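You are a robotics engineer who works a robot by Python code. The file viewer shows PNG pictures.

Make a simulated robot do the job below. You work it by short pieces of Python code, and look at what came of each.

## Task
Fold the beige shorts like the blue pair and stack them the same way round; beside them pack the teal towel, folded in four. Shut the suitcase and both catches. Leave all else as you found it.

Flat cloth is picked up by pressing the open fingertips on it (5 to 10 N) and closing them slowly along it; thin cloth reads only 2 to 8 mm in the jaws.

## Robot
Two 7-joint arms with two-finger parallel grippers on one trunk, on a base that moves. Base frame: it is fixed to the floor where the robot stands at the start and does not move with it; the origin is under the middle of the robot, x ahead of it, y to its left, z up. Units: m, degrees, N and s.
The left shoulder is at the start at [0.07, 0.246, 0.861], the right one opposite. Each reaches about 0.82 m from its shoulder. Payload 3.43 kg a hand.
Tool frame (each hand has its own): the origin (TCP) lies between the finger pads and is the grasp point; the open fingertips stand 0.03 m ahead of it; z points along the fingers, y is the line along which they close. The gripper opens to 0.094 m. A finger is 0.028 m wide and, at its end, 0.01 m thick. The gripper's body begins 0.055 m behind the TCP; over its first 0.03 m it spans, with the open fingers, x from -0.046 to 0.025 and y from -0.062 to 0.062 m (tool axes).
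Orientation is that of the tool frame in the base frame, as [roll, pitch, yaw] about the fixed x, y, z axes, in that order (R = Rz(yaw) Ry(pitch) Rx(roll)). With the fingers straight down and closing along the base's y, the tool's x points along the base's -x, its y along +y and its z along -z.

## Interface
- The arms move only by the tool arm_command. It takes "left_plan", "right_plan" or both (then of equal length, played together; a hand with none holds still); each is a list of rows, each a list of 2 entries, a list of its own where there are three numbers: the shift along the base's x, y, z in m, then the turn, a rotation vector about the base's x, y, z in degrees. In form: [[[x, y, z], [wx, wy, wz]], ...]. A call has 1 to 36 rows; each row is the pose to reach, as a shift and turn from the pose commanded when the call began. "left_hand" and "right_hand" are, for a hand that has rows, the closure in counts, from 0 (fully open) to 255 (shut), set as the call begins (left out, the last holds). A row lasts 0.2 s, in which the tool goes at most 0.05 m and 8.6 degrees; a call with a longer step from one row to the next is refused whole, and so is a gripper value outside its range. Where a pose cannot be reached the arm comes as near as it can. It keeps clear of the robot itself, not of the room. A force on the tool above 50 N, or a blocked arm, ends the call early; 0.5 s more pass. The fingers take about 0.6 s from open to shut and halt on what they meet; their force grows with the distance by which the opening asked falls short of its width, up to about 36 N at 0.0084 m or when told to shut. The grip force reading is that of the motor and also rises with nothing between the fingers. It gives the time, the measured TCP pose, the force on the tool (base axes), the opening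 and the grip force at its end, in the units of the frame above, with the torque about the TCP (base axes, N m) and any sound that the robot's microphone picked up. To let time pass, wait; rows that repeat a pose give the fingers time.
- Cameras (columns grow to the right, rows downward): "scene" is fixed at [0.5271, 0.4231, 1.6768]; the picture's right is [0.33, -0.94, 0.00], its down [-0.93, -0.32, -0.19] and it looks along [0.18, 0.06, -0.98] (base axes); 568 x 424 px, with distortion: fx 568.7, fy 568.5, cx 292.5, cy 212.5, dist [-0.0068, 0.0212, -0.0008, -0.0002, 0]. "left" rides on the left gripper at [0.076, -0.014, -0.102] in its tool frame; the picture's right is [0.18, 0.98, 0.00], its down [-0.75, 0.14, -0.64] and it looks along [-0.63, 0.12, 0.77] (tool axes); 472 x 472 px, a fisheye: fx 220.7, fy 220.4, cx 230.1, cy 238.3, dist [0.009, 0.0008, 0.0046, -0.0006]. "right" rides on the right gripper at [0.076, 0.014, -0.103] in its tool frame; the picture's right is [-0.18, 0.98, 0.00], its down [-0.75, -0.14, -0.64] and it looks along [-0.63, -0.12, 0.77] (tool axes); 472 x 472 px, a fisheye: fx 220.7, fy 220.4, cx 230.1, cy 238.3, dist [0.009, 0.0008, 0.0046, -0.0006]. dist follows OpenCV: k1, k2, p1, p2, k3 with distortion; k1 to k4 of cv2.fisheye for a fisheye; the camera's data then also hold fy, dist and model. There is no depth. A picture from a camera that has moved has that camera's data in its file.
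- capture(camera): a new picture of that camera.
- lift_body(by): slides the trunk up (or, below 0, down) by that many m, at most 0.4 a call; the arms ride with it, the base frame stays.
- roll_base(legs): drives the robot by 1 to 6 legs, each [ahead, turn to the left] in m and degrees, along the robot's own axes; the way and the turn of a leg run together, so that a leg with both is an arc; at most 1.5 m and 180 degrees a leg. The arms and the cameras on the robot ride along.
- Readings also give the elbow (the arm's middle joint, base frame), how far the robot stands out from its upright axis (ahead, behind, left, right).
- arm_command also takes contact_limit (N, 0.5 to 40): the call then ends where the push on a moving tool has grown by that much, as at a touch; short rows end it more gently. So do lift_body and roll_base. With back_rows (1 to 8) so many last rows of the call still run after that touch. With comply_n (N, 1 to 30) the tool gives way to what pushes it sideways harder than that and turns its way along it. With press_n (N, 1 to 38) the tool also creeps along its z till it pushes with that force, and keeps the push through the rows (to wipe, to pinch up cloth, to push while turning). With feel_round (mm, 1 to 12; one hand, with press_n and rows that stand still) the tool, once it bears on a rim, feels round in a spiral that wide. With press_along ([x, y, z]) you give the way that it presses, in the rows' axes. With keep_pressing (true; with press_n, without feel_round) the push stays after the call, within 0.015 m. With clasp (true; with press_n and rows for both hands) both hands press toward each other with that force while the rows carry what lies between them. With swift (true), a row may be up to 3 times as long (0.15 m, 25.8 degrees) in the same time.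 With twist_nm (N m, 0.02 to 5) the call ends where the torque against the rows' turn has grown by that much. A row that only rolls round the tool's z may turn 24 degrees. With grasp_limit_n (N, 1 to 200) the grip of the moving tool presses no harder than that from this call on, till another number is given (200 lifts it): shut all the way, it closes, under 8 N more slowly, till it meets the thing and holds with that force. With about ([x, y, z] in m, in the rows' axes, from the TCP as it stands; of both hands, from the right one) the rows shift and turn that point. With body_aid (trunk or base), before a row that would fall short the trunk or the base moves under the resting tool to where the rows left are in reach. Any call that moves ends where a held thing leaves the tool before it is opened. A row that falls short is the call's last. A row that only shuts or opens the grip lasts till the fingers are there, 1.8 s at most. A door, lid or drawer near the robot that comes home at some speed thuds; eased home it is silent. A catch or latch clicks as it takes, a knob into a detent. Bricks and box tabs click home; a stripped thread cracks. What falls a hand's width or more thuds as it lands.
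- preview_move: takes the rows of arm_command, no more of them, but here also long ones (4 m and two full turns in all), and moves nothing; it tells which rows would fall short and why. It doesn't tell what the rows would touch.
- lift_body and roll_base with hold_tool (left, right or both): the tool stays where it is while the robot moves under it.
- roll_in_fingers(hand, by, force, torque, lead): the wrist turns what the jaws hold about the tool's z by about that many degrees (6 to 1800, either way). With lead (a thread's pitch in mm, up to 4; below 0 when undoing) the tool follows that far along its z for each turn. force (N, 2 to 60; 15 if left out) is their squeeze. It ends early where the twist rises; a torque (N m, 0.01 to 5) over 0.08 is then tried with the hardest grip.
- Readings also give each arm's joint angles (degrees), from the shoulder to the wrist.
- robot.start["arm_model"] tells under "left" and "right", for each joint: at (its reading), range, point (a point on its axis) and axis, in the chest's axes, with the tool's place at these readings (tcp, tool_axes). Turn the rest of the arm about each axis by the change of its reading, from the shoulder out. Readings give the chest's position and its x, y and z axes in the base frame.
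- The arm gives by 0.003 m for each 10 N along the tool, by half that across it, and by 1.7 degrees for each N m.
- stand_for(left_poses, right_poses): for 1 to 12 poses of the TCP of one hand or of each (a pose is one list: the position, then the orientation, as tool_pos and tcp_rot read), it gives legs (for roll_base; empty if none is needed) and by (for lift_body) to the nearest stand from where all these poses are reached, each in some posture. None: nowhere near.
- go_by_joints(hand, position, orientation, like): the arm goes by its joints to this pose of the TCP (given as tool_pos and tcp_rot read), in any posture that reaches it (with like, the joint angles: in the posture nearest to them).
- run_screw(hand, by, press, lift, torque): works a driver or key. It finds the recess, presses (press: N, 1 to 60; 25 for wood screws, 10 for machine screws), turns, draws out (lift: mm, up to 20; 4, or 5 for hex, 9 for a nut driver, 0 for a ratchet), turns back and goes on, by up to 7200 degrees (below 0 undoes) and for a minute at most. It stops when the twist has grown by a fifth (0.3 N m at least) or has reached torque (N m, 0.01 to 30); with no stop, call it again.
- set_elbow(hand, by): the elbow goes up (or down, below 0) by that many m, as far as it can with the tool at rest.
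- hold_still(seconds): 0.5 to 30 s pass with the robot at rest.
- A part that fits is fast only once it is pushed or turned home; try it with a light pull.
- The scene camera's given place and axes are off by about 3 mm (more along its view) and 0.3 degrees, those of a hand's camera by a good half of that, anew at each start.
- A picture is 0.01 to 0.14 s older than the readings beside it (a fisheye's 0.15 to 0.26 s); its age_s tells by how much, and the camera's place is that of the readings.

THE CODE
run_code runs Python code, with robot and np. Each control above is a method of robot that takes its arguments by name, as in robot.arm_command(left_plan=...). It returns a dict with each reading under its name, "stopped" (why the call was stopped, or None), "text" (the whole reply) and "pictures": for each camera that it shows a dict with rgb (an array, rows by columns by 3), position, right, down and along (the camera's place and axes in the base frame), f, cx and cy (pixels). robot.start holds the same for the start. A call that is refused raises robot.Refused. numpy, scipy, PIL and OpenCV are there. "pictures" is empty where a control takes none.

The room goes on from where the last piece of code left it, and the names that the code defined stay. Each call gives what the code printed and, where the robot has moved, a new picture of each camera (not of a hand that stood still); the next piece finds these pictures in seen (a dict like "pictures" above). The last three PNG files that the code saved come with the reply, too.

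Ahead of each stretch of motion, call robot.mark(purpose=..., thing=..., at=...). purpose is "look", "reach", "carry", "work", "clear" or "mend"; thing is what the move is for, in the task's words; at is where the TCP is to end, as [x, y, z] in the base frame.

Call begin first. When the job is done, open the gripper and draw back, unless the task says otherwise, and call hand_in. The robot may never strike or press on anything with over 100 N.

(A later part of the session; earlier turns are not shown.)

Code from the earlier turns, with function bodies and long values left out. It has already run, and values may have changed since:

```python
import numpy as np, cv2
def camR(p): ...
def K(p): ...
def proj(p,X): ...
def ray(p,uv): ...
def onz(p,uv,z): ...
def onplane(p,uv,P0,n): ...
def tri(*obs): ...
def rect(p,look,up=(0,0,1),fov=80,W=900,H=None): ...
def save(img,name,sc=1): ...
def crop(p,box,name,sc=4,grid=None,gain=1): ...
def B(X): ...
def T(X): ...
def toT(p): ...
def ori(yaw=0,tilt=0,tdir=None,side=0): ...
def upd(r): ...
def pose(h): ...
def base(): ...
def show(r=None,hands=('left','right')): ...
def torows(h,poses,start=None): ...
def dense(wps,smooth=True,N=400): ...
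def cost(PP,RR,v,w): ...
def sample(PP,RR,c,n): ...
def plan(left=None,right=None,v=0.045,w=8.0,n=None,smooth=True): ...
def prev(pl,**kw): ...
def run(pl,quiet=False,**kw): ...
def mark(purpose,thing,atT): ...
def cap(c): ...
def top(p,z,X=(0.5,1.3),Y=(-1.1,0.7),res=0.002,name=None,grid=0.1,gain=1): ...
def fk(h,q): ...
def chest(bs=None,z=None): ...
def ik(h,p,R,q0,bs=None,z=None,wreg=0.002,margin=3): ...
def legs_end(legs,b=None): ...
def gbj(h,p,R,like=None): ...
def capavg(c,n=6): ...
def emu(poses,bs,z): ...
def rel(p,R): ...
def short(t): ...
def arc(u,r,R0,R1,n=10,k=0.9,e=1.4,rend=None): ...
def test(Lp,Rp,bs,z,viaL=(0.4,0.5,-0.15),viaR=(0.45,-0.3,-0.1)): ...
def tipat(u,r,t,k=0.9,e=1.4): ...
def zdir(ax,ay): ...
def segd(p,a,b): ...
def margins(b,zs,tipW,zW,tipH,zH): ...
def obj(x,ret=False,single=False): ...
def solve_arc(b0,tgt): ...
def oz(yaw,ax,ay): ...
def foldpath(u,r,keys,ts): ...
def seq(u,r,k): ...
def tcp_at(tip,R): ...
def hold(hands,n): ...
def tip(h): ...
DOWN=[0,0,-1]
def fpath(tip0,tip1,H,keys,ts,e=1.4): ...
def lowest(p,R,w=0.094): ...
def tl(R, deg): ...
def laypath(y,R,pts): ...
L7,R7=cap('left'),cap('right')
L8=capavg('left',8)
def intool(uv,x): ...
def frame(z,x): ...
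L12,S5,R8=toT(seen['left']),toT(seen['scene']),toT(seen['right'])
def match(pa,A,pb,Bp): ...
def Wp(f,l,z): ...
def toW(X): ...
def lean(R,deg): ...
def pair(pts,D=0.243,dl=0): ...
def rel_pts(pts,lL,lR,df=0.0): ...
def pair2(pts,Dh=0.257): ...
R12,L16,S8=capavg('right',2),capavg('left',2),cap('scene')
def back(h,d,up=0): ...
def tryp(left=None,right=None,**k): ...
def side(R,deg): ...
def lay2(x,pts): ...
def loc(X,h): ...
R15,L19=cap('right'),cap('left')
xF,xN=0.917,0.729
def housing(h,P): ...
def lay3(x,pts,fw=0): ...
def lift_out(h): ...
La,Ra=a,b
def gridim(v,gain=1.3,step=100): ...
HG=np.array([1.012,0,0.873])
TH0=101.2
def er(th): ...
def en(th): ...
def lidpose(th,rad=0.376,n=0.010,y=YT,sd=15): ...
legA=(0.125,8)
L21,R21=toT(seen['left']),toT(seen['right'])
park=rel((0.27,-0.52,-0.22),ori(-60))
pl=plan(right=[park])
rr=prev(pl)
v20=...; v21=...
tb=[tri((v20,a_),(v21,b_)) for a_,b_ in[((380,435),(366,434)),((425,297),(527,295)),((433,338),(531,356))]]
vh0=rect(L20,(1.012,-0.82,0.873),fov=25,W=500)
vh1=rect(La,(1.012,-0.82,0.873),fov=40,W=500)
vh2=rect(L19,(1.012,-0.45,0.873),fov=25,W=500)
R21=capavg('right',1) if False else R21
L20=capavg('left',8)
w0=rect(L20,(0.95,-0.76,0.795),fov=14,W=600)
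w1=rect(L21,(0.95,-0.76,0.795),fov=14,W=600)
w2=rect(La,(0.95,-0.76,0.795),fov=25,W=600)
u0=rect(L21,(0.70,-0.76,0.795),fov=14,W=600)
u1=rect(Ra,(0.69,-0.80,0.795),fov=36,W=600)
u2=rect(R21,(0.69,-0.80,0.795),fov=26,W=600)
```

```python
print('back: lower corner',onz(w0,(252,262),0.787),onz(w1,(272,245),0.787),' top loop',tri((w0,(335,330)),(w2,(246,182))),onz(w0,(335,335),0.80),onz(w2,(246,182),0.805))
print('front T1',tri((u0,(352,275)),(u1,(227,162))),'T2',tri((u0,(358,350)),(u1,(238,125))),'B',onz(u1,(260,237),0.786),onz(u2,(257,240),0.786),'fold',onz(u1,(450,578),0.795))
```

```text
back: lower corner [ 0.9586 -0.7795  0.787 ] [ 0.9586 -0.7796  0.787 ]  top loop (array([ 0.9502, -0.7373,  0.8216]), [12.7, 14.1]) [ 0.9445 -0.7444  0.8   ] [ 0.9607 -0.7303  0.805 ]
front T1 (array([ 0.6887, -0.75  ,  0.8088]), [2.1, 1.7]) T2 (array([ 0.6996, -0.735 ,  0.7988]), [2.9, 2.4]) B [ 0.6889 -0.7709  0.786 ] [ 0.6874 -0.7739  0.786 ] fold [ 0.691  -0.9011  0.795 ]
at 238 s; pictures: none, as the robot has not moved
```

```python
s0=rect(L8,(0.72,-0.42,0.83),fov=25,W=600); s1=rect(L16,(0.75,-0.45,0.82),fov=22,W=600); s2=rect(Ra,(0.74,-0.48,0.82),fov=36,W=600)
save(np.hstack([gridim(w,1.7) for w in(s0,s1,s2)]),'a.png')
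s3=rect(L7,(0.72,-0.41,0.82),fov=36,W=600); s4=rect(R8,(0.74,-0.45,0.82),fov=30,W=600); s5=rect(L21,(0.76,-0.52,0.82),fov=32,W=600)
save(np.hstack([gridim(w,1.5) for w in(s3,s4,s5)]),'b.png')
print(L8['position'],L16['position'],L7['position'],R8['position'])
```

```text
[0.9779 0.0596 0.9913] [0.8397 0.3837 1.0918] [ 0.6989 -0.3423  1.0971] [ 0.6992 -0.6814  1.246 ]
at 238 s; pictures: a.png, b.png
```

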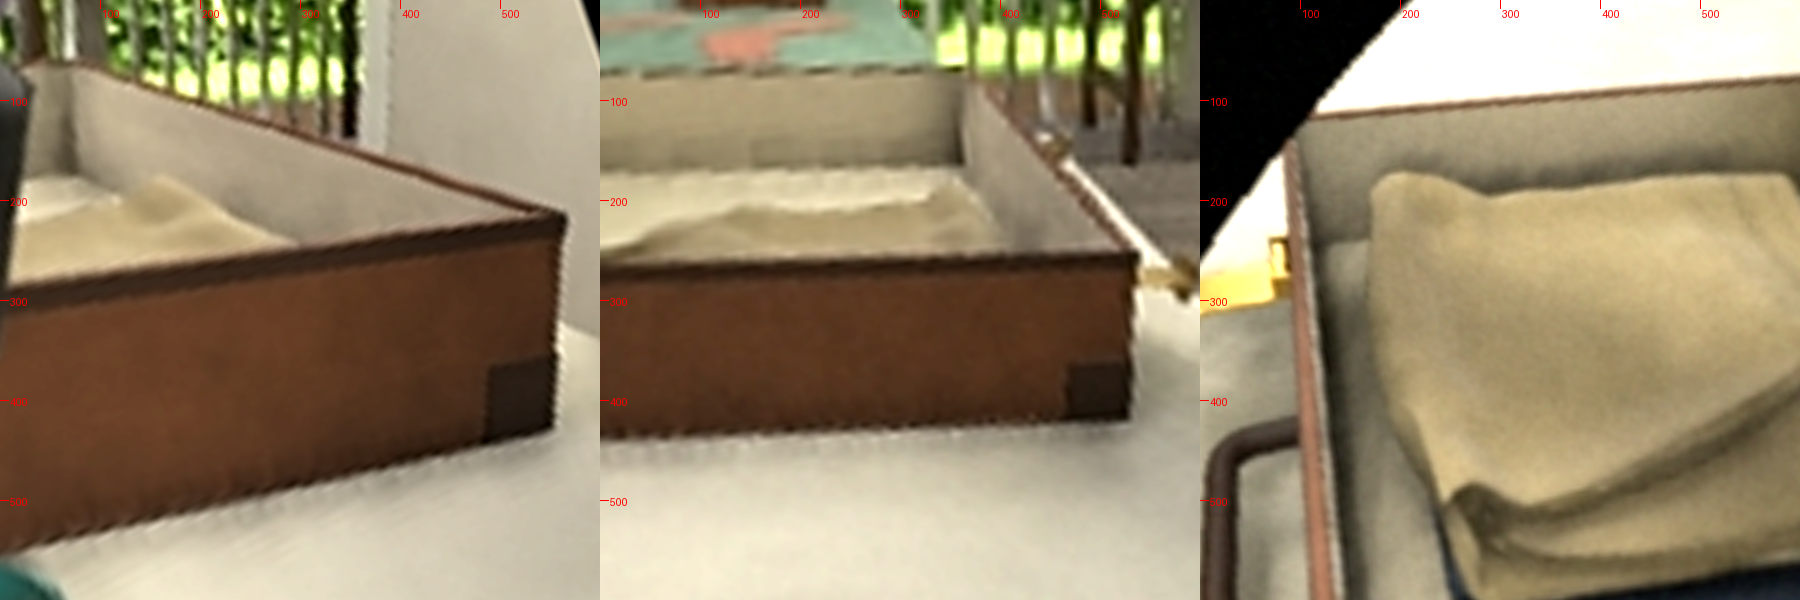

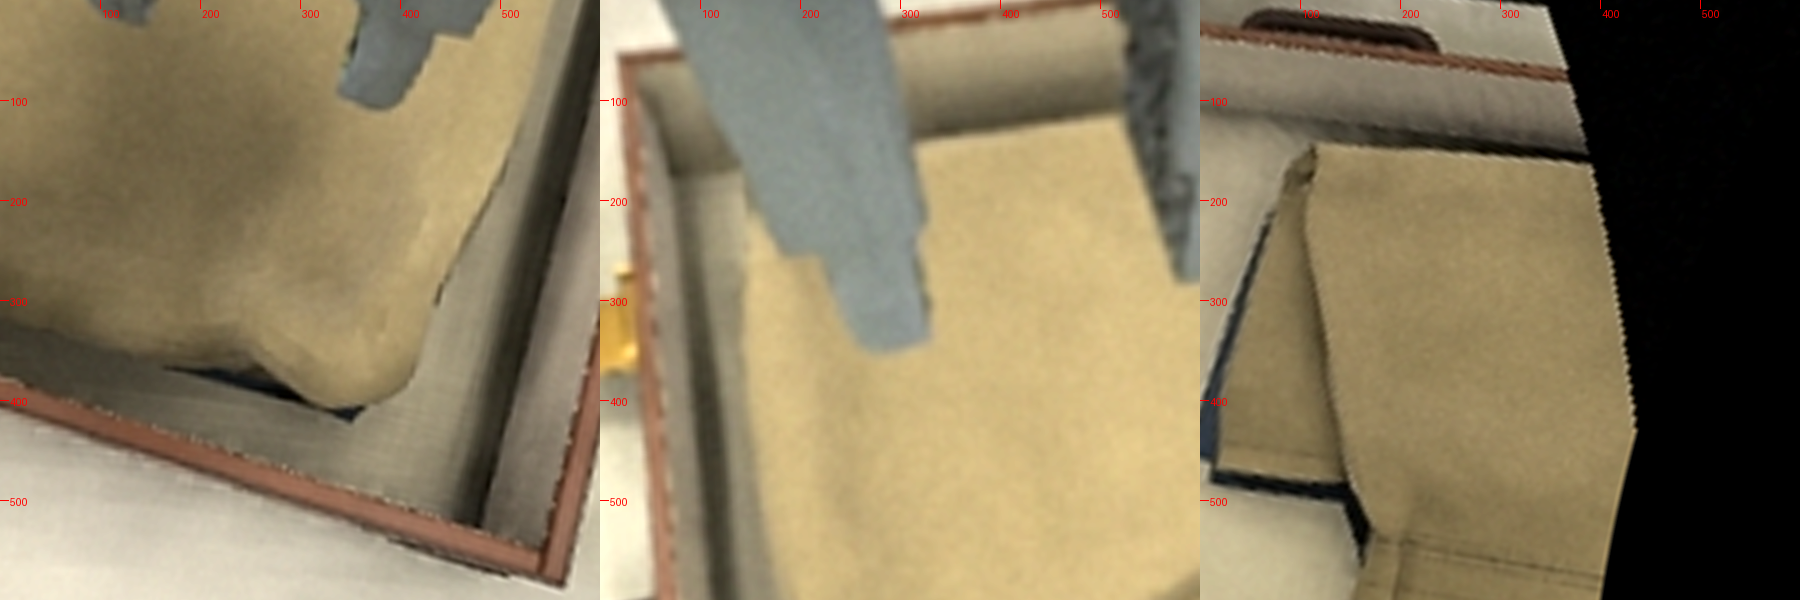

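```python
legE=(-0.12,-13); bE=legs_end([legE]); print(bE); R0_=ori(0); yP=-0.7475
peel=[(yP,0.79,0),(-0.77,0.835,0),(-0.83,0.88,0),(-0.885,0.888,0),(-0.85,0.87,8),(-0.81,0.835,15),(-0.79,0.812,18)]
sL=emu([(tcp_at((xF,yP,0.95),R0_),R0_)],bE,1.26)+emu(lay2(xF,peel),bE,1.15)
sR=emu([(tcp_at((0.66,-0.95,1.0),ori(-35)),ori(-35)),(tcp_at((xN,yP,0.95),R0_),R0_)],bE,1.26)+emu(lay2(xN,peel),bE,1.15)
sL=emu([(tcp_at((0.93,-0.70,1.1),ori(-40,8)),ori(-40,8))],bE,1.26)+sL
print(short(robot.preview_move(left_plan=torows('left',sL),right_plan=torows('right',sR))['text']))
```

```text
[  0.4115  -0.6024 -24.35  ]
every row is in reach
at 238 s; pictures: scene
```

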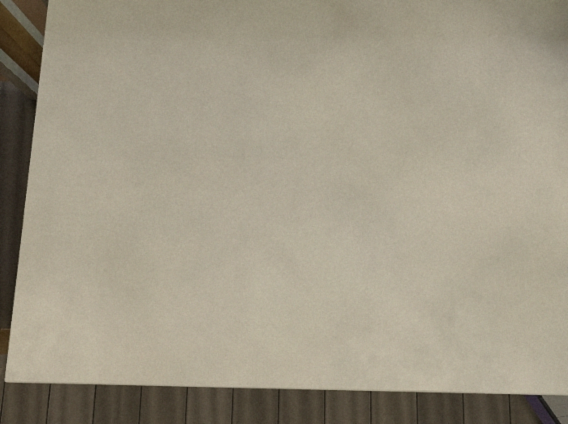

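```python
mark('mend','teal towel, even out the second fold',tcp_at((xN,yP,0.79),R0_))
r=upd(robot.roll_base(legs=[list(legE)])); show(r)
pl=plan(left=[(tcp_at((0.93,-0.70,1.1),ori(-40,8)),ori(-40,8)),(tcp_at((xF,yP,0.945),R0_),R0_)],right=[(tcp_at((0.64,-0.97,1.0),ori(-35)),ori(-35)),(tcp_at((xN,yP,0.945),R0_),R0_)]); rr=prev(pl)
if 'short' not in rr['text']:
    r=run(pl,left_hand=127,right_hand=127)
    r=upd(robot.lift_body(by=-0.11)); show(r)
    a,b=capavg('left',3),capavg('right',3)
    top(b,0.797,X=(0.63,0.83),Y=(-0.93,-0.66),res=0.0003,grid=0.02,name='a.png',gain=1.5)
    top(a,0.80,X=(0.80,1.0),Y=(-0.93,-0.66),res=0.0003,grid=0.02,name='b.png',gain=1.5)
```

```text
t 240.3 stopped: None
  | stops so far: 1, the hardest at 67 N
left T [ 0.9607 -0.6449  1.3159] z [ 0.09 -0.29 -0.95] y [ 0.96 -0.22  0.15] F [-0.4  0.2 -0.4] w 0.0353 gf 0.0 q [124.4, 49.4, 85.1, 94.8, -28.7, -111.8, 5.3] elb [ 0.83 -0.3   1.38]
right T [ 0.4518 -1.1893  1.0403] z [-0.   -0.01 -1.  ] y [ 1.    0.09 -0.  ] F [ 0.5 -0.6 -0.4] w 0.0 gf 26.4 q [107.9, 125.2, 73.6, 126.0, 41.8, 116.0, -156.7] elb [ 0.15 -1.03  1.21]
base T [  0.419  -0.606 -24.45 ] chest z 1.2604 out [0.55, 0.27, 0.52, 0.58]
every row is in reach
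t 243.8 stopped: None
  | left joints allow a turn about the tool's z of: [290.0, -110.0]
  | right joints allow a turn about the tool's z of: [360.0, -40.0]
  | stops so far: 1, the hardest at 67 N
left T [ 0.9146 -0.7471  0.9761] z [-0.  0. -1.] y [-0.  1.  0.] F [0.1 1.  0.2] w 0.0472 gf 0.0 q [106.1, 19.6, 54.0, 90.4, -53.0, -71.4, 105.6] elb [ 0.86 -0.45  1.32]
right T [ 0.7272 -0.7467  0.9757] z [-0.  0. -1.] y [-0.  1.  0.] F [ 0.3 -0.9 -0.4] w 0.0475 gf 0.1 q [95.9, 19.4, 68.8, 117.2, 62.1, 83.6, -131.1] elb [ 0.61 -1.04  1.28]
base T [  0.419  -0.606 -24.45 ] chest z 1.2611 out [0.57, 0.27, 0.4, 0.38]
t 245.9 stopped: None
  | stops so far: 1, the hardest at 67 N
left T [ 0.9157 -0.7466  0.8668] z [ 0.  0. -1.] y [-0.  1.  0.] F [-0.4  0.9  0.6] w 0.0472 gf 0.1 q [105.4, 20.1, 54.7, 90.2, -53.7, -72.0, 105.8] elb [ 0.86 -0.45  1.21]
right T [ 0.7276 -0.7466  0.8665] z [-0.  0. -1.] y [-0.  1.  0.] F [ 0.1 -0.3 -0.1] w 0.0475 gf 0.0 q [95.0, 19.8, 69.4, 117.2, 61.2, 84.2, -131.5] elb [ 0.61 -1.04  1.17]
base T [  0.419  -0.606 -24.45 ] chest z 1.1531 out [0.57, 0.27, 0.4, 0.38]
at 246 s; pictures: scene, right, left, a.png, b.png
```

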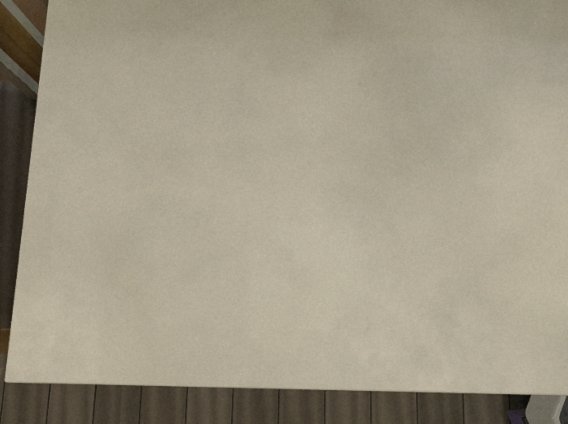

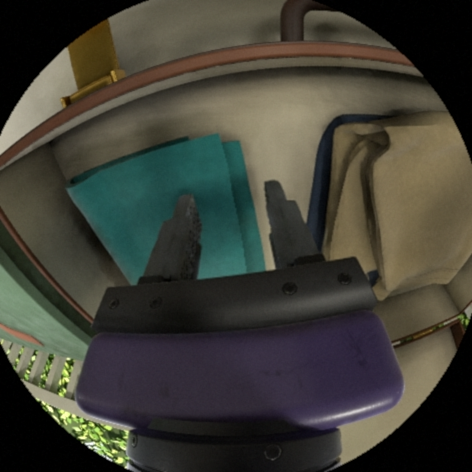

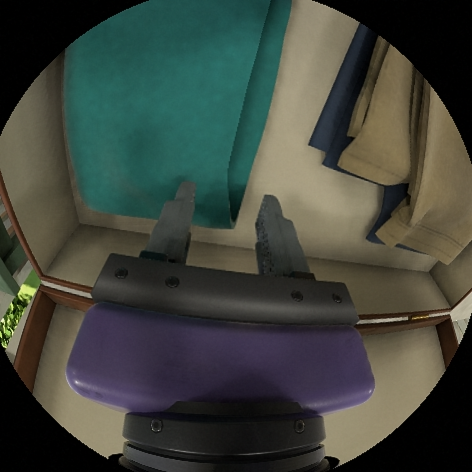

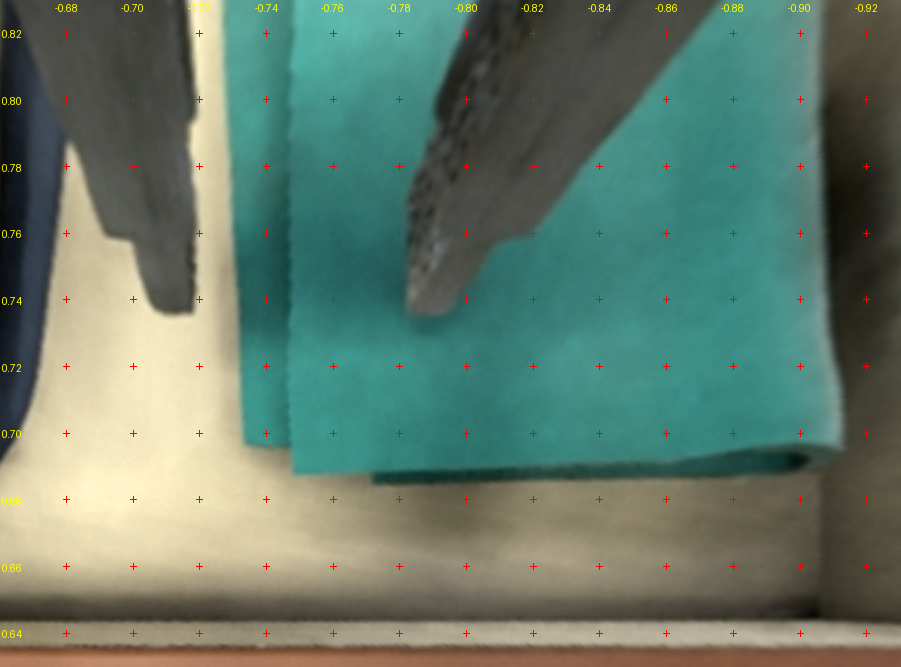

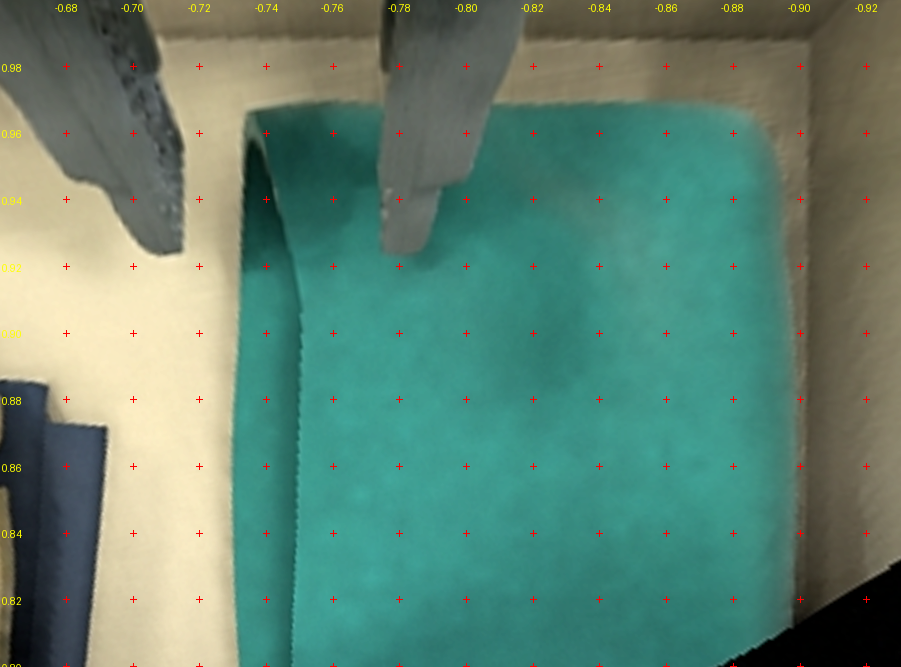

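```python
pl=plan(left=[(tcp_at((xF,-0.7495,0.795),R0_),R0_)],right=[(tcp_at((xN,-0.7475,0.795),R0_),R0_)],v=0.012)
for h in pl: pl[h]+= [pl[h][-1]]*5
r=run(pl,press_n=8,press_along=DOWN); print(tip('left'),tip('right'))
r=run(hold(('left','right'),4),press_n=8,press_along=DOWN,left_hand=255,right_hand=255,grasp_limit_n=36)
print(tip('left'),tip('right'))
a=cap('left'); b=cap('right')
save(np.clip(np.hstack([rect(a,tip('left')+np.array([0,-0.03,0]),fov=75,W=700)['rgb'],rect(b,tip('right')+np.array([0,-0.03,0]),fov=75,W=700)['rgb']])*1.5,0,255).astype(np.uint8),'a.png')
```

```text
t 247.8 stopped: None
  | left_mean force: [-0.69, 4.68, 15.75]
  | right_mean force: [1.0, -2.72, 16.56]
  | left joints allow a turn about the tool's z of: [290.0, -120.0]
  | right joints allow a turn about the tool's z of: [360.0, -50.0]
  | stops so far: 1, the hardest at 67 N
left T [ 0.9163 -0.7496  0.8276] z [ 0.01 -0.01 -1.  ] y [-0.    1.   -0.01] F [ 0.5  4.1 10.9] w 0.0468 gf 0.0 q [101.6, 17.4, 52.0, 86.8, -56.7, -66.4, 103.8] elb [ 0.87 -0.47  1.19]
right T [ 0.7286 -0.747   0.8271] z [ 0.01 -0.01 -1.  ] y [ 0.    1.   -0.01] F [-1.  -2.3 10.1] w 0.0479 gf 0.5 q [91.6, 17.6, 65.5, 114.0, 57.7, 80.7, -129.2] elb [ 0.61 -1.03  1.15]
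base T [  0.419  -0.606 -24.45 ] chest z 1.153 out [0.57, 0.27, 0.39, 0.37]
[ 0.9165 -0.7498  0.7976] [ 0.7288 -0.7474  0.7971]
t 249.0 stopped: None
  | left_mean force: [0.19, -2.02, 7.5]
  | right_mean force: [0.13, -1.85, 11.51]
  | left joints allow a turn about the tool's z of: [290.0, -120.0]
  | right joints allow a turn about the tool's z of: [360.0, -50.0]
  | stops so far: 1, the hardest at 67 N
left T [ 0.916  -0.7517  0.8278] z [-0.   -0.01 -1.  ] y [-0.    1.   -0.01] F [-0.8 -2.3  7.7] w 0.0029 gf 36.4 q [101.4, 17.4, 52.3, 86.5, -56.2, -66.5, 103.4] elb [ 0.87 -0.47  1.19]
right T [ 0.7285 -0.7481  0.8299] z [ 0. -0. -1.] y [ 0.  1. -0.] F [ 0.3 -1.5 10.7] w 0.0054 gf 35.8 q [91.7, 18.3, 65.9, 114.4, 58.2, 80.4, -129.5] elb [ 0.61 -1.03  1.15]
base T [  0.419  -0.606 -24.45 ] chest z 1.1531 out [0.57, 0.27, 0.39, 0.38]
[ 0.9159 -0.752   0.7978] [ 0.7287 -0.7482  0.7999]
at 249 s; pictures: scene, right, left, a.png
```

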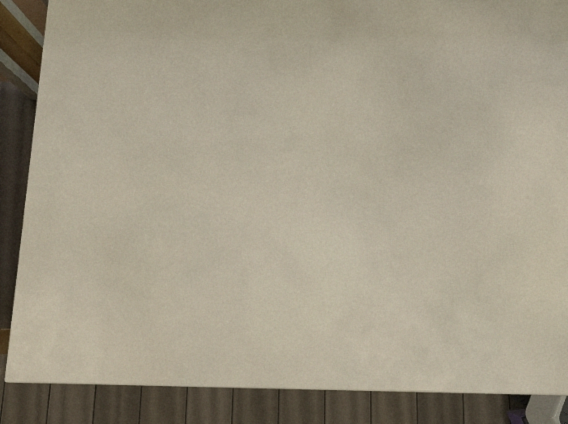

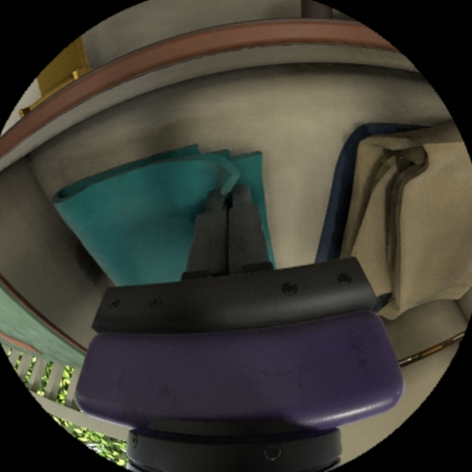

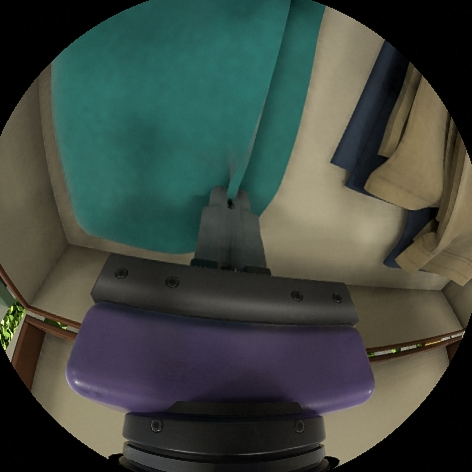

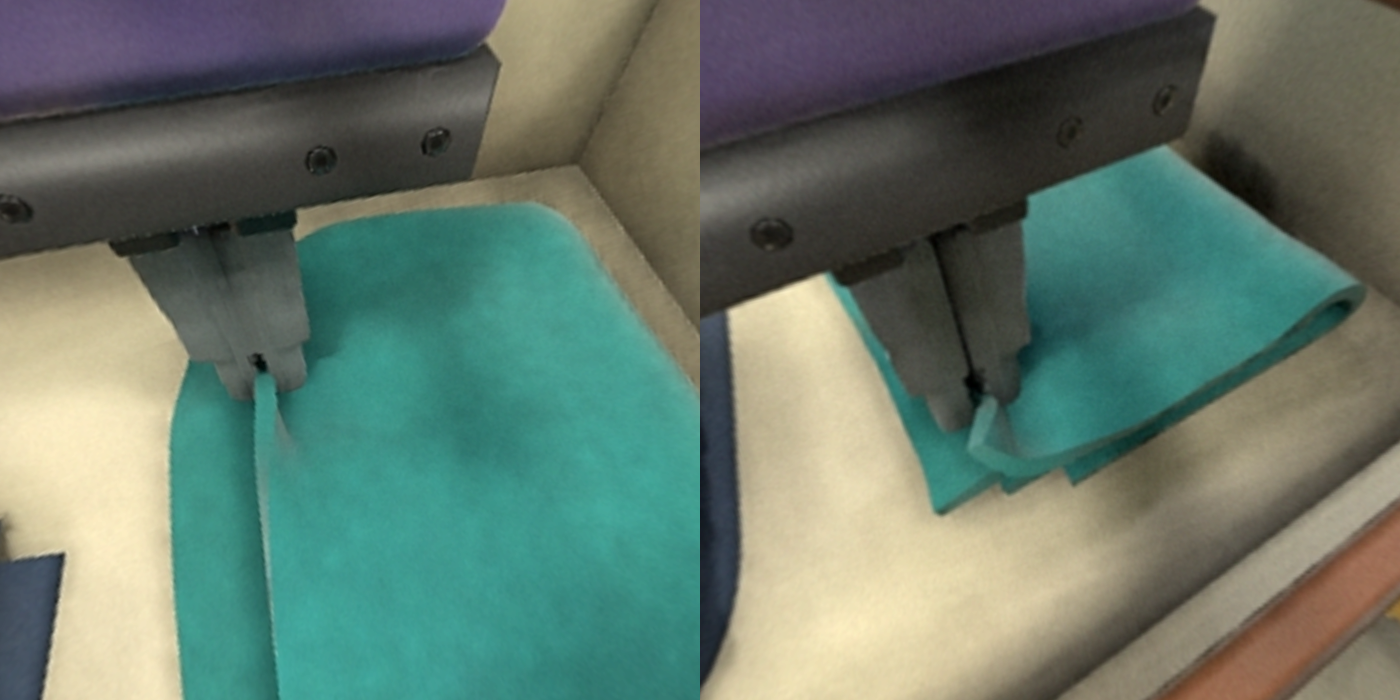

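```python
def scoop(x,y,z,t=35,w=0.036):
    """pose with the inner edge of the left fingertip at (x,y,z)"""
    R=side(ori(0),t); return (np.array([x,y,z])-R.apply([0,w/2,0.03]),R)
pl={h:[(pose(h)[0]+np.array([0,0.002,0.006]),pose(h)[1])]*2 for h in('left','right')}
r=run(pl,quiet=True,grasp_limit_n=200)
xF2,xN2=0.922,0.734
pl=plan(left=[(pose('left')[0]+np.array([0,0.002,0.012]),R0_),scoop(xF2,-0.706,0.815,25),scoop(xF2,-0.706,0.803)],right=[(pose('right')[0]+np.array([0,0.002,0.012]),R0_),scoop(xN2,-0.706,0.815,25),scoop(xN2,-0.706,0.803)],v=0.012,w=5)
for h in pl: pl[h]=[pose(h)]+pl[h]
print(housing('right',pl['right'][-1])); rr=prev(pl)
if 'short' not in rr['text']:
    r=run(pl,left_hand=157,right_hand=157)
    a,b=capavg('left',3),capavg('right',3)
    va1=rect(a,(0.92,-0.745,0.8),fov=50,W=800); vb1=rect(b,(0.71,-0.745,0.8),fov=50,W=800)
    save(np.hstack([gridim(va1,1.6),gridim(vb1,1.6)]),'a.png')
```

```text
[ 0.639  -0.6261  0.9241]
every row is in reach
t 253.2 stopped: None
  | left joints allow a turn about the tool's z of: [260.0, -220.0]
  | right joints allow a turn about the tool's z of: [350.0, -40.0]
  | stops so far: 1, the hardest at 67 N
left T [ 0.9224 -0.7023  0.837 ] z [ 0.01 -0.57 -0.82] y [ 0.01  0.82 -0.57] F [-0.6 -0.2 -0.6] w 0.0356 gf 0.0 q [96.4, 49.3, 55.5, 107.8, -79.4, -30.2, 84.0] elb [ 0.86 -0.31  1.16]
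right T [ 0.7338 -0.7028  0.8363] z [ 0.   -0.57 -0.82] y [ 0.    0.82 -0.57] F [ 0.5 -0.8  0.8] w 0.036 gf 0.1 q [99.0, -17.9, 58.1, 94.2, 58.4, 109.0, -130.6] elb [ 0.67 -0.87  1.18]
base T [  0.419  -0.606 -24.45 ] chest z 1.154 out [0.53, 0.27, 0.53, 0.32]
at 253 s; pictures: scene, right, left, a.png
```

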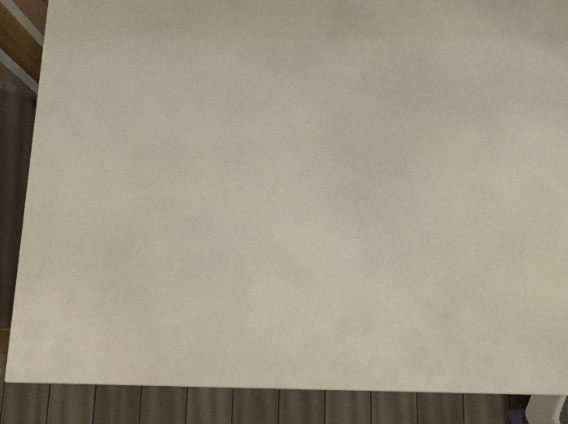

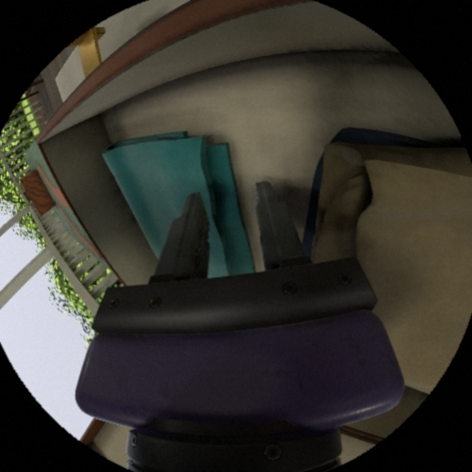

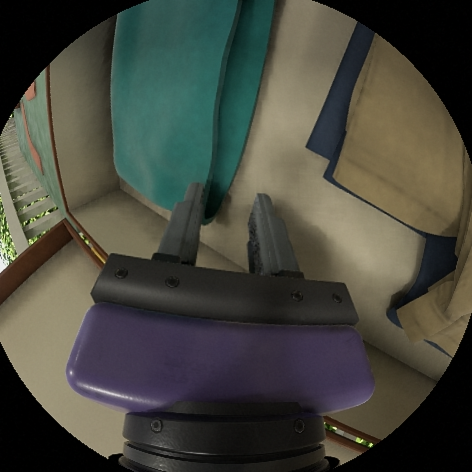

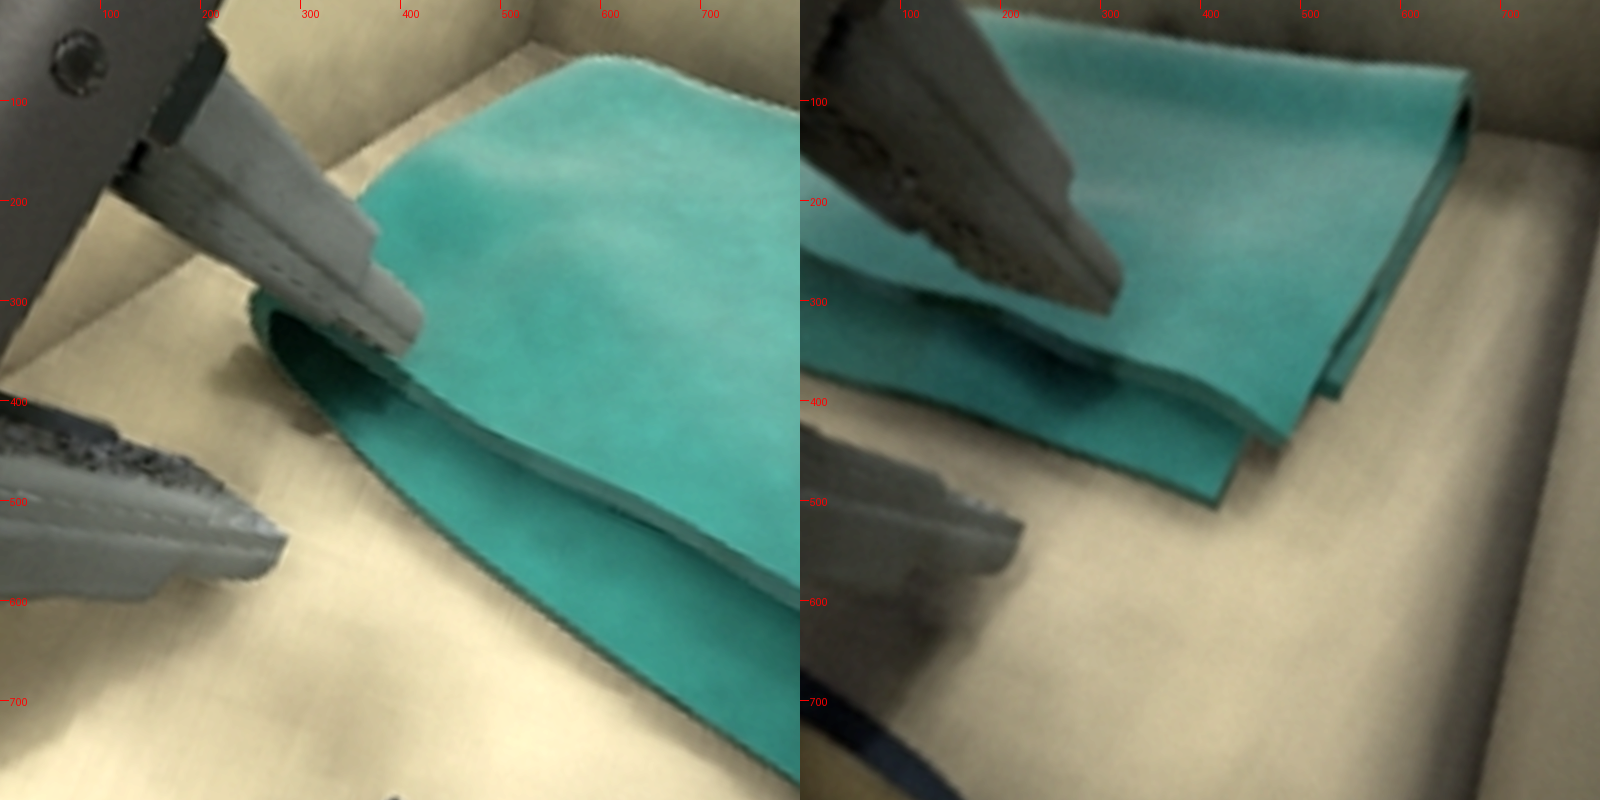

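```python
for z in(0.79,0.795,0.80):
    print(z,'near T2',[onz(vb1,uv,z).round(3).tolist() for uv in((415,505),(250,445),(130,400))],'far T2',[onz(va1,uv,z).round(3).tolist() for uv in((450,545),(335,430),(265,350))])
print('near T1',[onz(vb1,uv,0.805).round(3).tolist() for uv in((485,440),(390,380),(200,305))],'B1',onz(vb1,(537,398),0.79).round(3),'far T1',[onz(va1,uv,0.808).round(3).tolist() for uv in((500,440),(400,370))])
print('floor',tri((va1,(531,42)),(La,(160,182))) )
pl=plan(left=[scoop(xF2+0.006,-0.710,0.786)],right=[scoop(xN2,-0.708,0.786)],v=0.004)
for h in('left','right'):
    r=run({h:pl[h]},contact_limit=3.5)
    p,R=pose(h); print(h,'left tip edge',p+R.apply([0,0.018,0.03]))
```

```text
0.79 near T2 [[0.7, -0.73, 0.79], [0.736, -0.73, 0.79], [0.767, -0.731, 0.79]] far T2 [[0.895, -0.73, 0.79], [0.931, -0.737, 0.79], [0.96, -0.744, 0.79]]
0.795 near T2 [[0.698, -0.726, 0.795], [0.733, -0.726, 0.795], [0.762, -0.727, 0.795]] far T2 [[0.893, -0.727, 0.795], [0.928, -0.734, 0.795], [0.955, -0.741, 0.795]]
0.8 near T2 [[0.696, -0.722, 0.8], [0.73, -0.722, 0.8], [0.758, -0.723, 0.8]] far T2 [[0.891, -0.724, 0.8], [0.925, -0.731, 0.8], [0.951, -0.738, 0.8]]
near T1 [[0.69, -0.737, 0.805], [0.712, -0.744, 0.805], [0.759, -0.75, 0.805]] B1 [ 0.688 -0.768  0.79 ] far T1 [[0.895, -0.743, 0.808], [0.92, -0.746, 0.808]]
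floor (array([ 1.0008, -0.9053,  0.7955]), [19.1, 4.3])
t 254.8 stopped: stopped in row 5 (left hand): the force on the tool changed by as much as was asked; the commanded pose now lies on the row's line, as far along as the tool got
  | left joints allow a turn about the tool's z of: [250.0, -220.0]
  | stops so far: 1, the hardest at 67 N
  | stopped in row 5 (left hand): the force on the tool changed by as much as was asked; the commanded pose now lies on the row's line, as far along as the tool got
left T [ 0.9255 -0.706   0.827 ] z [-0.   -0.57 -0.82] y [ 0.    0.82 -0.57] F [-0.1 -0.4 -1. ] w 0.0356 gf 0.1 q [94.9, 47.8, 55.6, 105.5, -77.8, -29.2, 82.0] elb [ 0.86 -0.32  1.16]
base T [  0.419  -0.606 -24.45 ] chest z 1.154 out [0.54, 0.27, 0.52, 0.32]
left left tip edge [ 0.9254 -0.7083  0.7921]
t 256.4 stopped: stopped in row 5 (right hand): the force on the tool changed by as much as was asked; the commanded pose now lies on the row's line, as far along as the tool got
  | right joints allow a turn about the tool's z of: [350.0, -40.0]
  | stops so far: 1, the hardest at 67 N
  | stopped in row 5 (right hand): the force on the tool changed by as much as was asked; the commanded pose now lies on the row's line, as far along as the tool got
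right T [ 0.7339 -0.7042  0.8269] z [ 0.   -0.57 -0.82] y [ 0.    0.82 -0.57] F [ 1.3 -1.7  2.7] w 0.0356 gf 0.1 q [97.8, -18.1, 57.1, 93.5, 57.9, 108.1, -130.2] elb [ 0.67 -0.87  1.17]
base T [  0.419  -0.606 -24.45 ] chest z 1.154 out [0.54, 0.27, 0.52, 0.32]
right left tip edge [ 0.734  -0.7064  0.792 ]
at 256 s; pictures: scene, right, left
```

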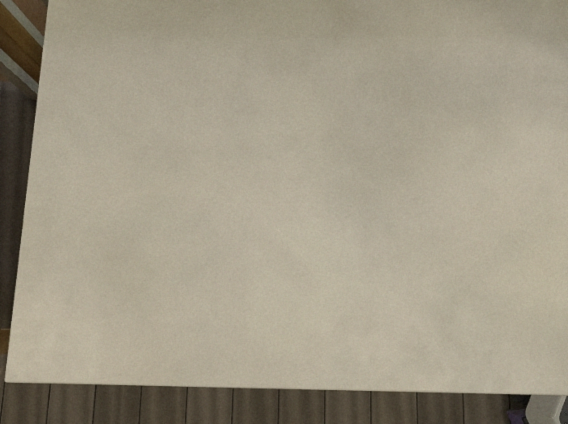

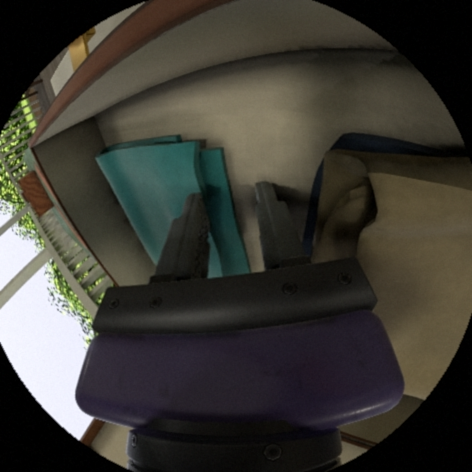

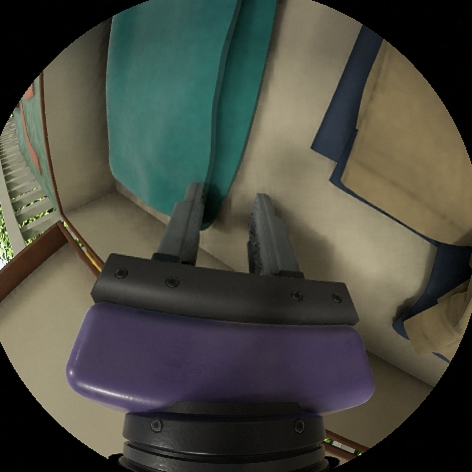

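```python
wS=0.052; xF2=0.927
r=run(dict(left=[scoop(xF2,-0.712,0.7935,35,wS)]*2,right=[scoop(xN2,-0.709,0.7935,35,wS)]*2),quiet=True)
pl=dict(left=[scoop(xF2,y,0.7927,35,wS) for y in(-0.712,-0.716,-0.723,-0.730,-0.737,-0.743,-0.746)],right=[scoop(xN2,y,0.7927,35,wS) for y in(-0.709,-0.712,-0.717,-0.722,-0.728,-0.733,-0.736)])
r=run(pl,left_hand=114,right_hand=114)
a,b=capavg('left',2),capavg('right',2)
va1=rect(a,(0.92,-0.755,0.8),fov=50,W=800); vb1=rect(b,(0.71,-0.755,0.8),fov=50,W=800)
save(np.hstack([gridim(va1,1.6),gridim(vb1,1.6)]),'a.png')
```

```text
t 258.9 stopped: None
  | left joints allow a turn about the tool's z of: [260.0, -210.0]
  | right joints allow a turn about the tool's z of: [350.0, -40.0]
  | stops so far: 1, the hardest at 67 N
left T [ 0.927  -0.749   0.8318] z [-0.   -0.58 -0.82] y [-0.    0.82 -0.58] F [-0.7  0.8 -1.8] w 0.0518 gf 0.1 q [94.9, 39.8, 56.4, 100.5, -76.5, -28.3, 85.1] elb [ 0.87 -0.36  1.16]
right T [ 0.7339 -0.7398  0.8319] z [ 0.   -0.58 -0.82] y [ 0.    0.82 -0.58] F [ 0.4 -0.3  0.5] w 0.0522 gf 0.0 q [100.1, -12.6, 55.9, 98.9, 57.3, 106.5, -129.9] elb [ 0.67 -0.89  1.19]
base T [  0.419  -0.606 -24.45 ] chest z 1.1541 out [0.56, 0.27, 0.49, 0.31]
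at 259 s; pictures: scene, right, left, a.png
```

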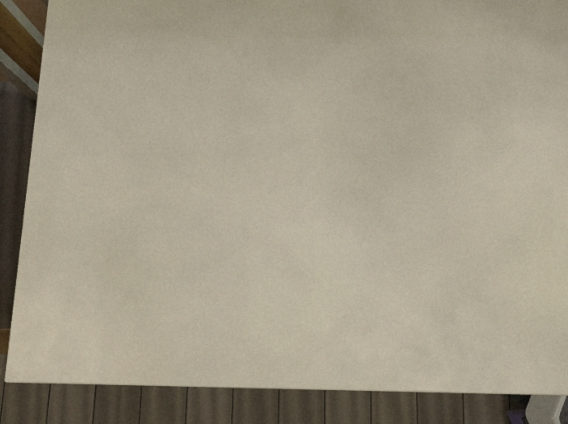

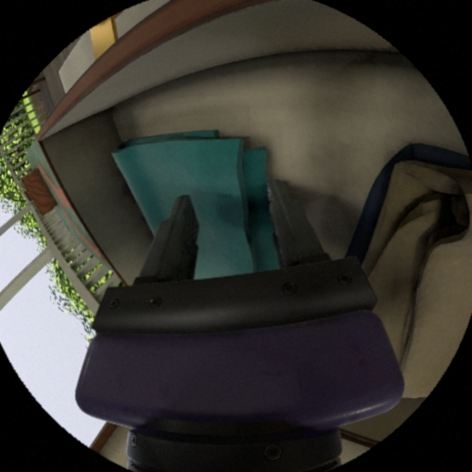

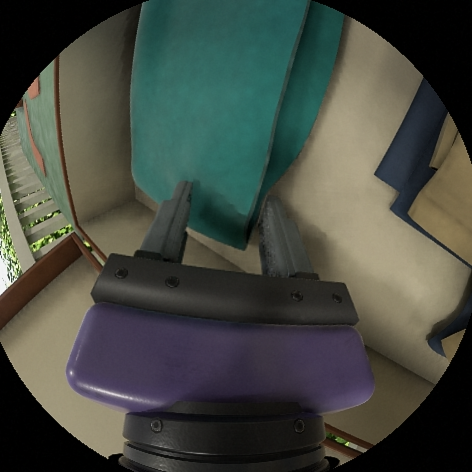

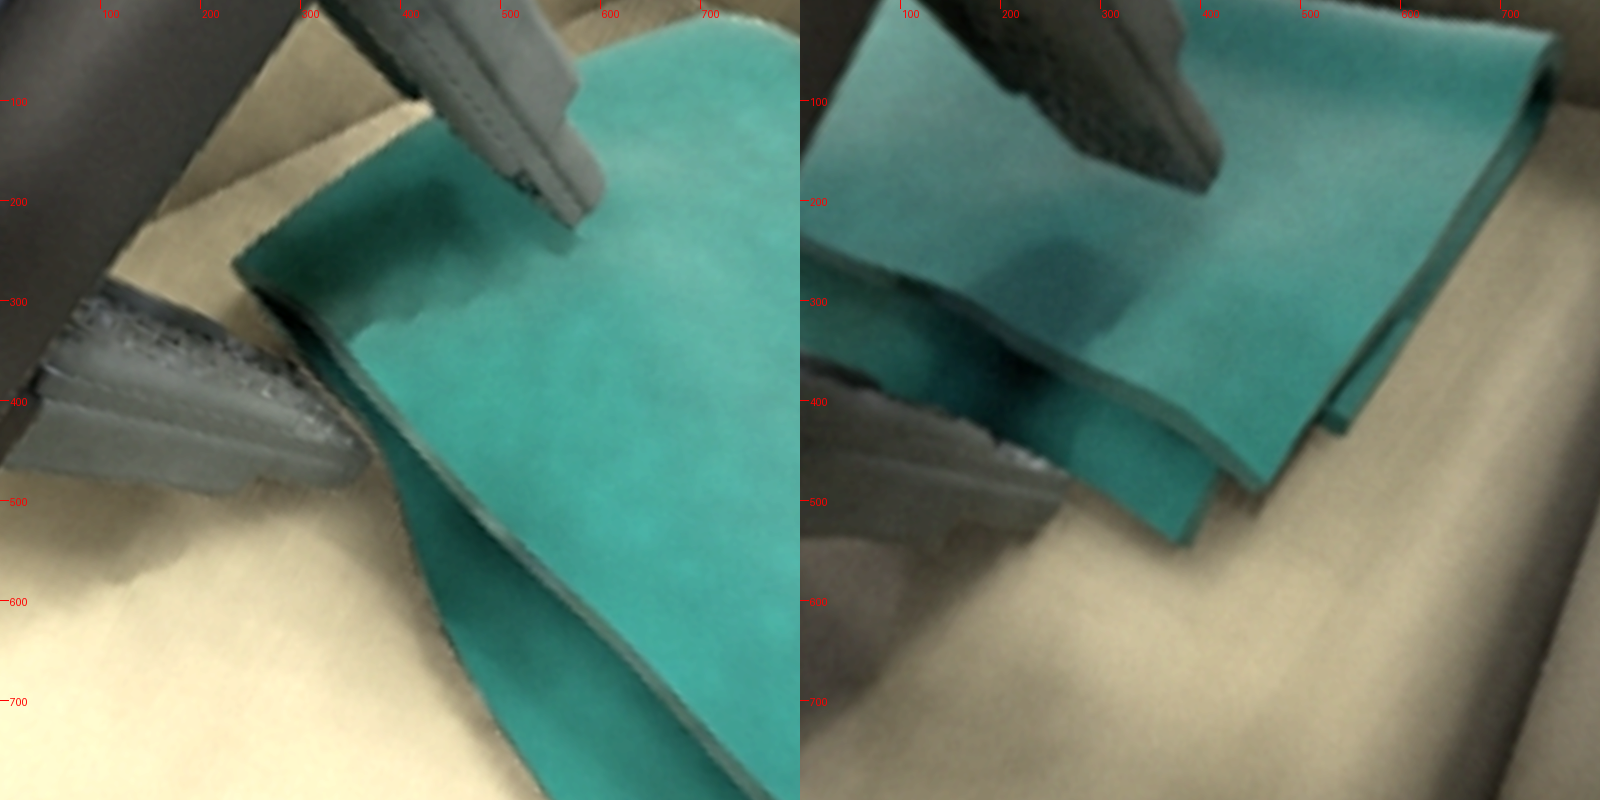

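```python
import inspect
print(pose('left')[0], pose('right')[0], tip('left'), tip('right'))
for c in ['scene','left','right']:
    globals()['P_'+c]=cap(c)
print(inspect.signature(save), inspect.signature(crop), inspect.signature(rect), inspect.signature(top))
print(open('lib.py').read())
```

```text
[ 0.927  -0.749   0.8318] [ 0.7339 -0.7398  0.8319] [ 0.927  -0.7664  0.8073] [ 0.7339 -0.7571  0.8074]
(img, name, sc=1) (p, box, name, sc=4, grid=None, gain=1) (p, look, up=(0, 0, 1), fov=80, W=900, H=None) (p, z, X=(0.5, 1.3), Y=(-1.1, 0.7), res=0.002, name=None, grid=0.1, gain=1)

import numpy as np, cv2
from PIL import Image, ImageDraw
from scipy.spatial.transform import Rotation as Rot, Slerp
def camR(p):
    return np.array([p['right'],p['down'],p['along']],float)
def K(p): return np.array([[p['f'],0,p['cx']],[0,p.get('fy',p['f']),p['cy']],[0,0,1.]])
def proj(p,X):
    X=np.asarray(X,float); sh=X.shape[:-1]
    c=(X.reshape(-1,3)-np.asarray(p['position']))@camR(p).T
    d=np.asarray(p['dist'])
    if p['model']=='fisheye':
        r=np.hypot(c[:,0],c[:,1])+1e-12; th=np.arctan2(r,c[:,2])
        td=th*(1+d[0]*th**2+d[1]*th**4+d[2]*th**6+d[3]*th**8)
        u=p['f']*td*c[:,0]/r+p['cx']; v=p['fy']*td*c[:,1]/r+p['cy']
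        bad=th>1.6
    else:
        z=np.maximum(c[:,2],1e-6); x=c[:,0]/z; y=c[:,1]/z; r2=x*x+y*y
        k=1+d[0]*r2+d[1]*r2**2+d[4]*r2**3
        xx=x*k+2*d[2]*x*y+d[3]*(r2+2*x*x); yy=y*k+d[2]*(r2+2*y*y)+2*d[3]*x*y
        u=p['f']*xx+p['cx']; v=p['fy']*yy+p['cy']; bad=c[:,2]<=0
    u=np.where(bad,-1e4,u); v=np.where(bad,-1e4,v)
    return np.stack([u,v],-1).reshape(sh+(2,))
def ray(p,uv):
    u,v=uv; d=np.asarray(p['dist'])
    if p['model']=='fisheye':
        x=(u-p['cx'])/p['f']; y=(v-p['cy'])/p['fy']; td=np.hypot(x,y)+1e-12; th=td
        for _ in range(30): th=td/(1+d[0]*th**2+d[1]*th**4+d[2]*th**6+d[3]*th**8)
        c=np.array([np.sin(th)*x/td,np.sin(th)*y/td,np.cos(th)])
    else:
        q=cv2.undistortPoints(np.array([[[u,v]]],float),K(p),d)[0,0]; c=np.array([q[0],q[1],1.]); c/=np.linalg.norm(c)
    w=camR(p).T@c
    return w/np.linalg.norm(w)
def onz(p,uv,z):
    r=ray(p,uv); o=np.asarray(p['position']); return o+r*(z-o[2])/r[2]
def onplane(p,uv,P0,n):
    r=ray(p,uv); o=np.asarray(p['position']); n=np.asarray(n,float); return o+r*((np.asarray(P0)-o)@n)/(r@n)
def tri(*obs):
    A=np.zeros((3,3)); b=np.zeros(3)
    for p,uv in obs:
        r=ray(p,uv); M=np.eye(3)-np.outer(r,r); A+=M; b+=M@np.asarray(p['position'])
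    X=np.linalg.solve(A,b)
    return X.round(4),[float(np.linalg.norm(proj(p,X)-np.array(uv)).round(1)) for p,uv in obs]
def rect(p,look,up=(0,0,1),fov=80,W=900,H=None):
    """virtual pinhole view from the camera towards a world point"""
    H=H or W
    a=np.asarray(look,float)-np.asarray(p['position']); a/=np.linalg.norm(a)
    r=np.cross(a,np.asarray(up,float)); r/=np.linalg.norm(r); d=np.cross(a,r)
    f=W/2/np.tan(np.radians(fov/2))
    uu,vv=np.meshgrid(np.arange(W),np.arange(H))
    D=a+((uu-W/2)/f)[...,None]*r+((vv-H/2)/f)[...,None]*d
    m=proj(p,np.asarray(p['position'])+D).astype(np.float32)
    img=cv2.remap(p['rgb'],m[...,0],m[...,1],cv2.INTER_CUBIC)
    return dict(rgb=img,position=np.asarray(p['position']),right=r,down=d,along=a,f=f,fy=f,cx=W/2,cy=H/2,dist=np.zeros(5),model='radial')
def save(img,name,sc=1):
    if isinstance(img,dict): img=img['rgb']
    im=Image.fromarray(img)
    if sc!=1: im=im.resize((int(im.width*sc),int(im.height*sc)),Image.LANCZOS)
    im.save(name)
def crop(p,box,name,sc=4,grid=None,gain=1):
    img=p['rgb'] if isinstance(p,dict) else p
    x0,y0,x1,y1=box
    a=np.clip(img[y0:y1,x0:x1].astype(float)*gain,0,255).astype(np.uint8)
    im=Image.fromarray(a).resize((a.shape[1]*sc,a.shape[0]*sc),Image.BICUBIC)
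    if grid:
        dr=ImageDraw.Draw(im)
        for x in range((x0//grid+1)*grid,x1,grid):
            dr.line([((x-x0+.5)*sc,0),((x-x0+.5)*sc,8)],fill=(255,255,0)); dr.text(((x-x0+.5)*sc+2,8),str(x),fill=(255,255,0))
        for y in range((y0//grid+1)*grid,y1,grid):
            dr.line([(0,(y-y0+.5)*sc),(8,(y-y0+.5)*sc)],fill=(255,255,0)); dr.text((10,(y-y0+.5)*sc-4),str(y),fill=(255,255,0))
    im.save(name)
at 259 s; pictures: none, as the robot has not moved
```

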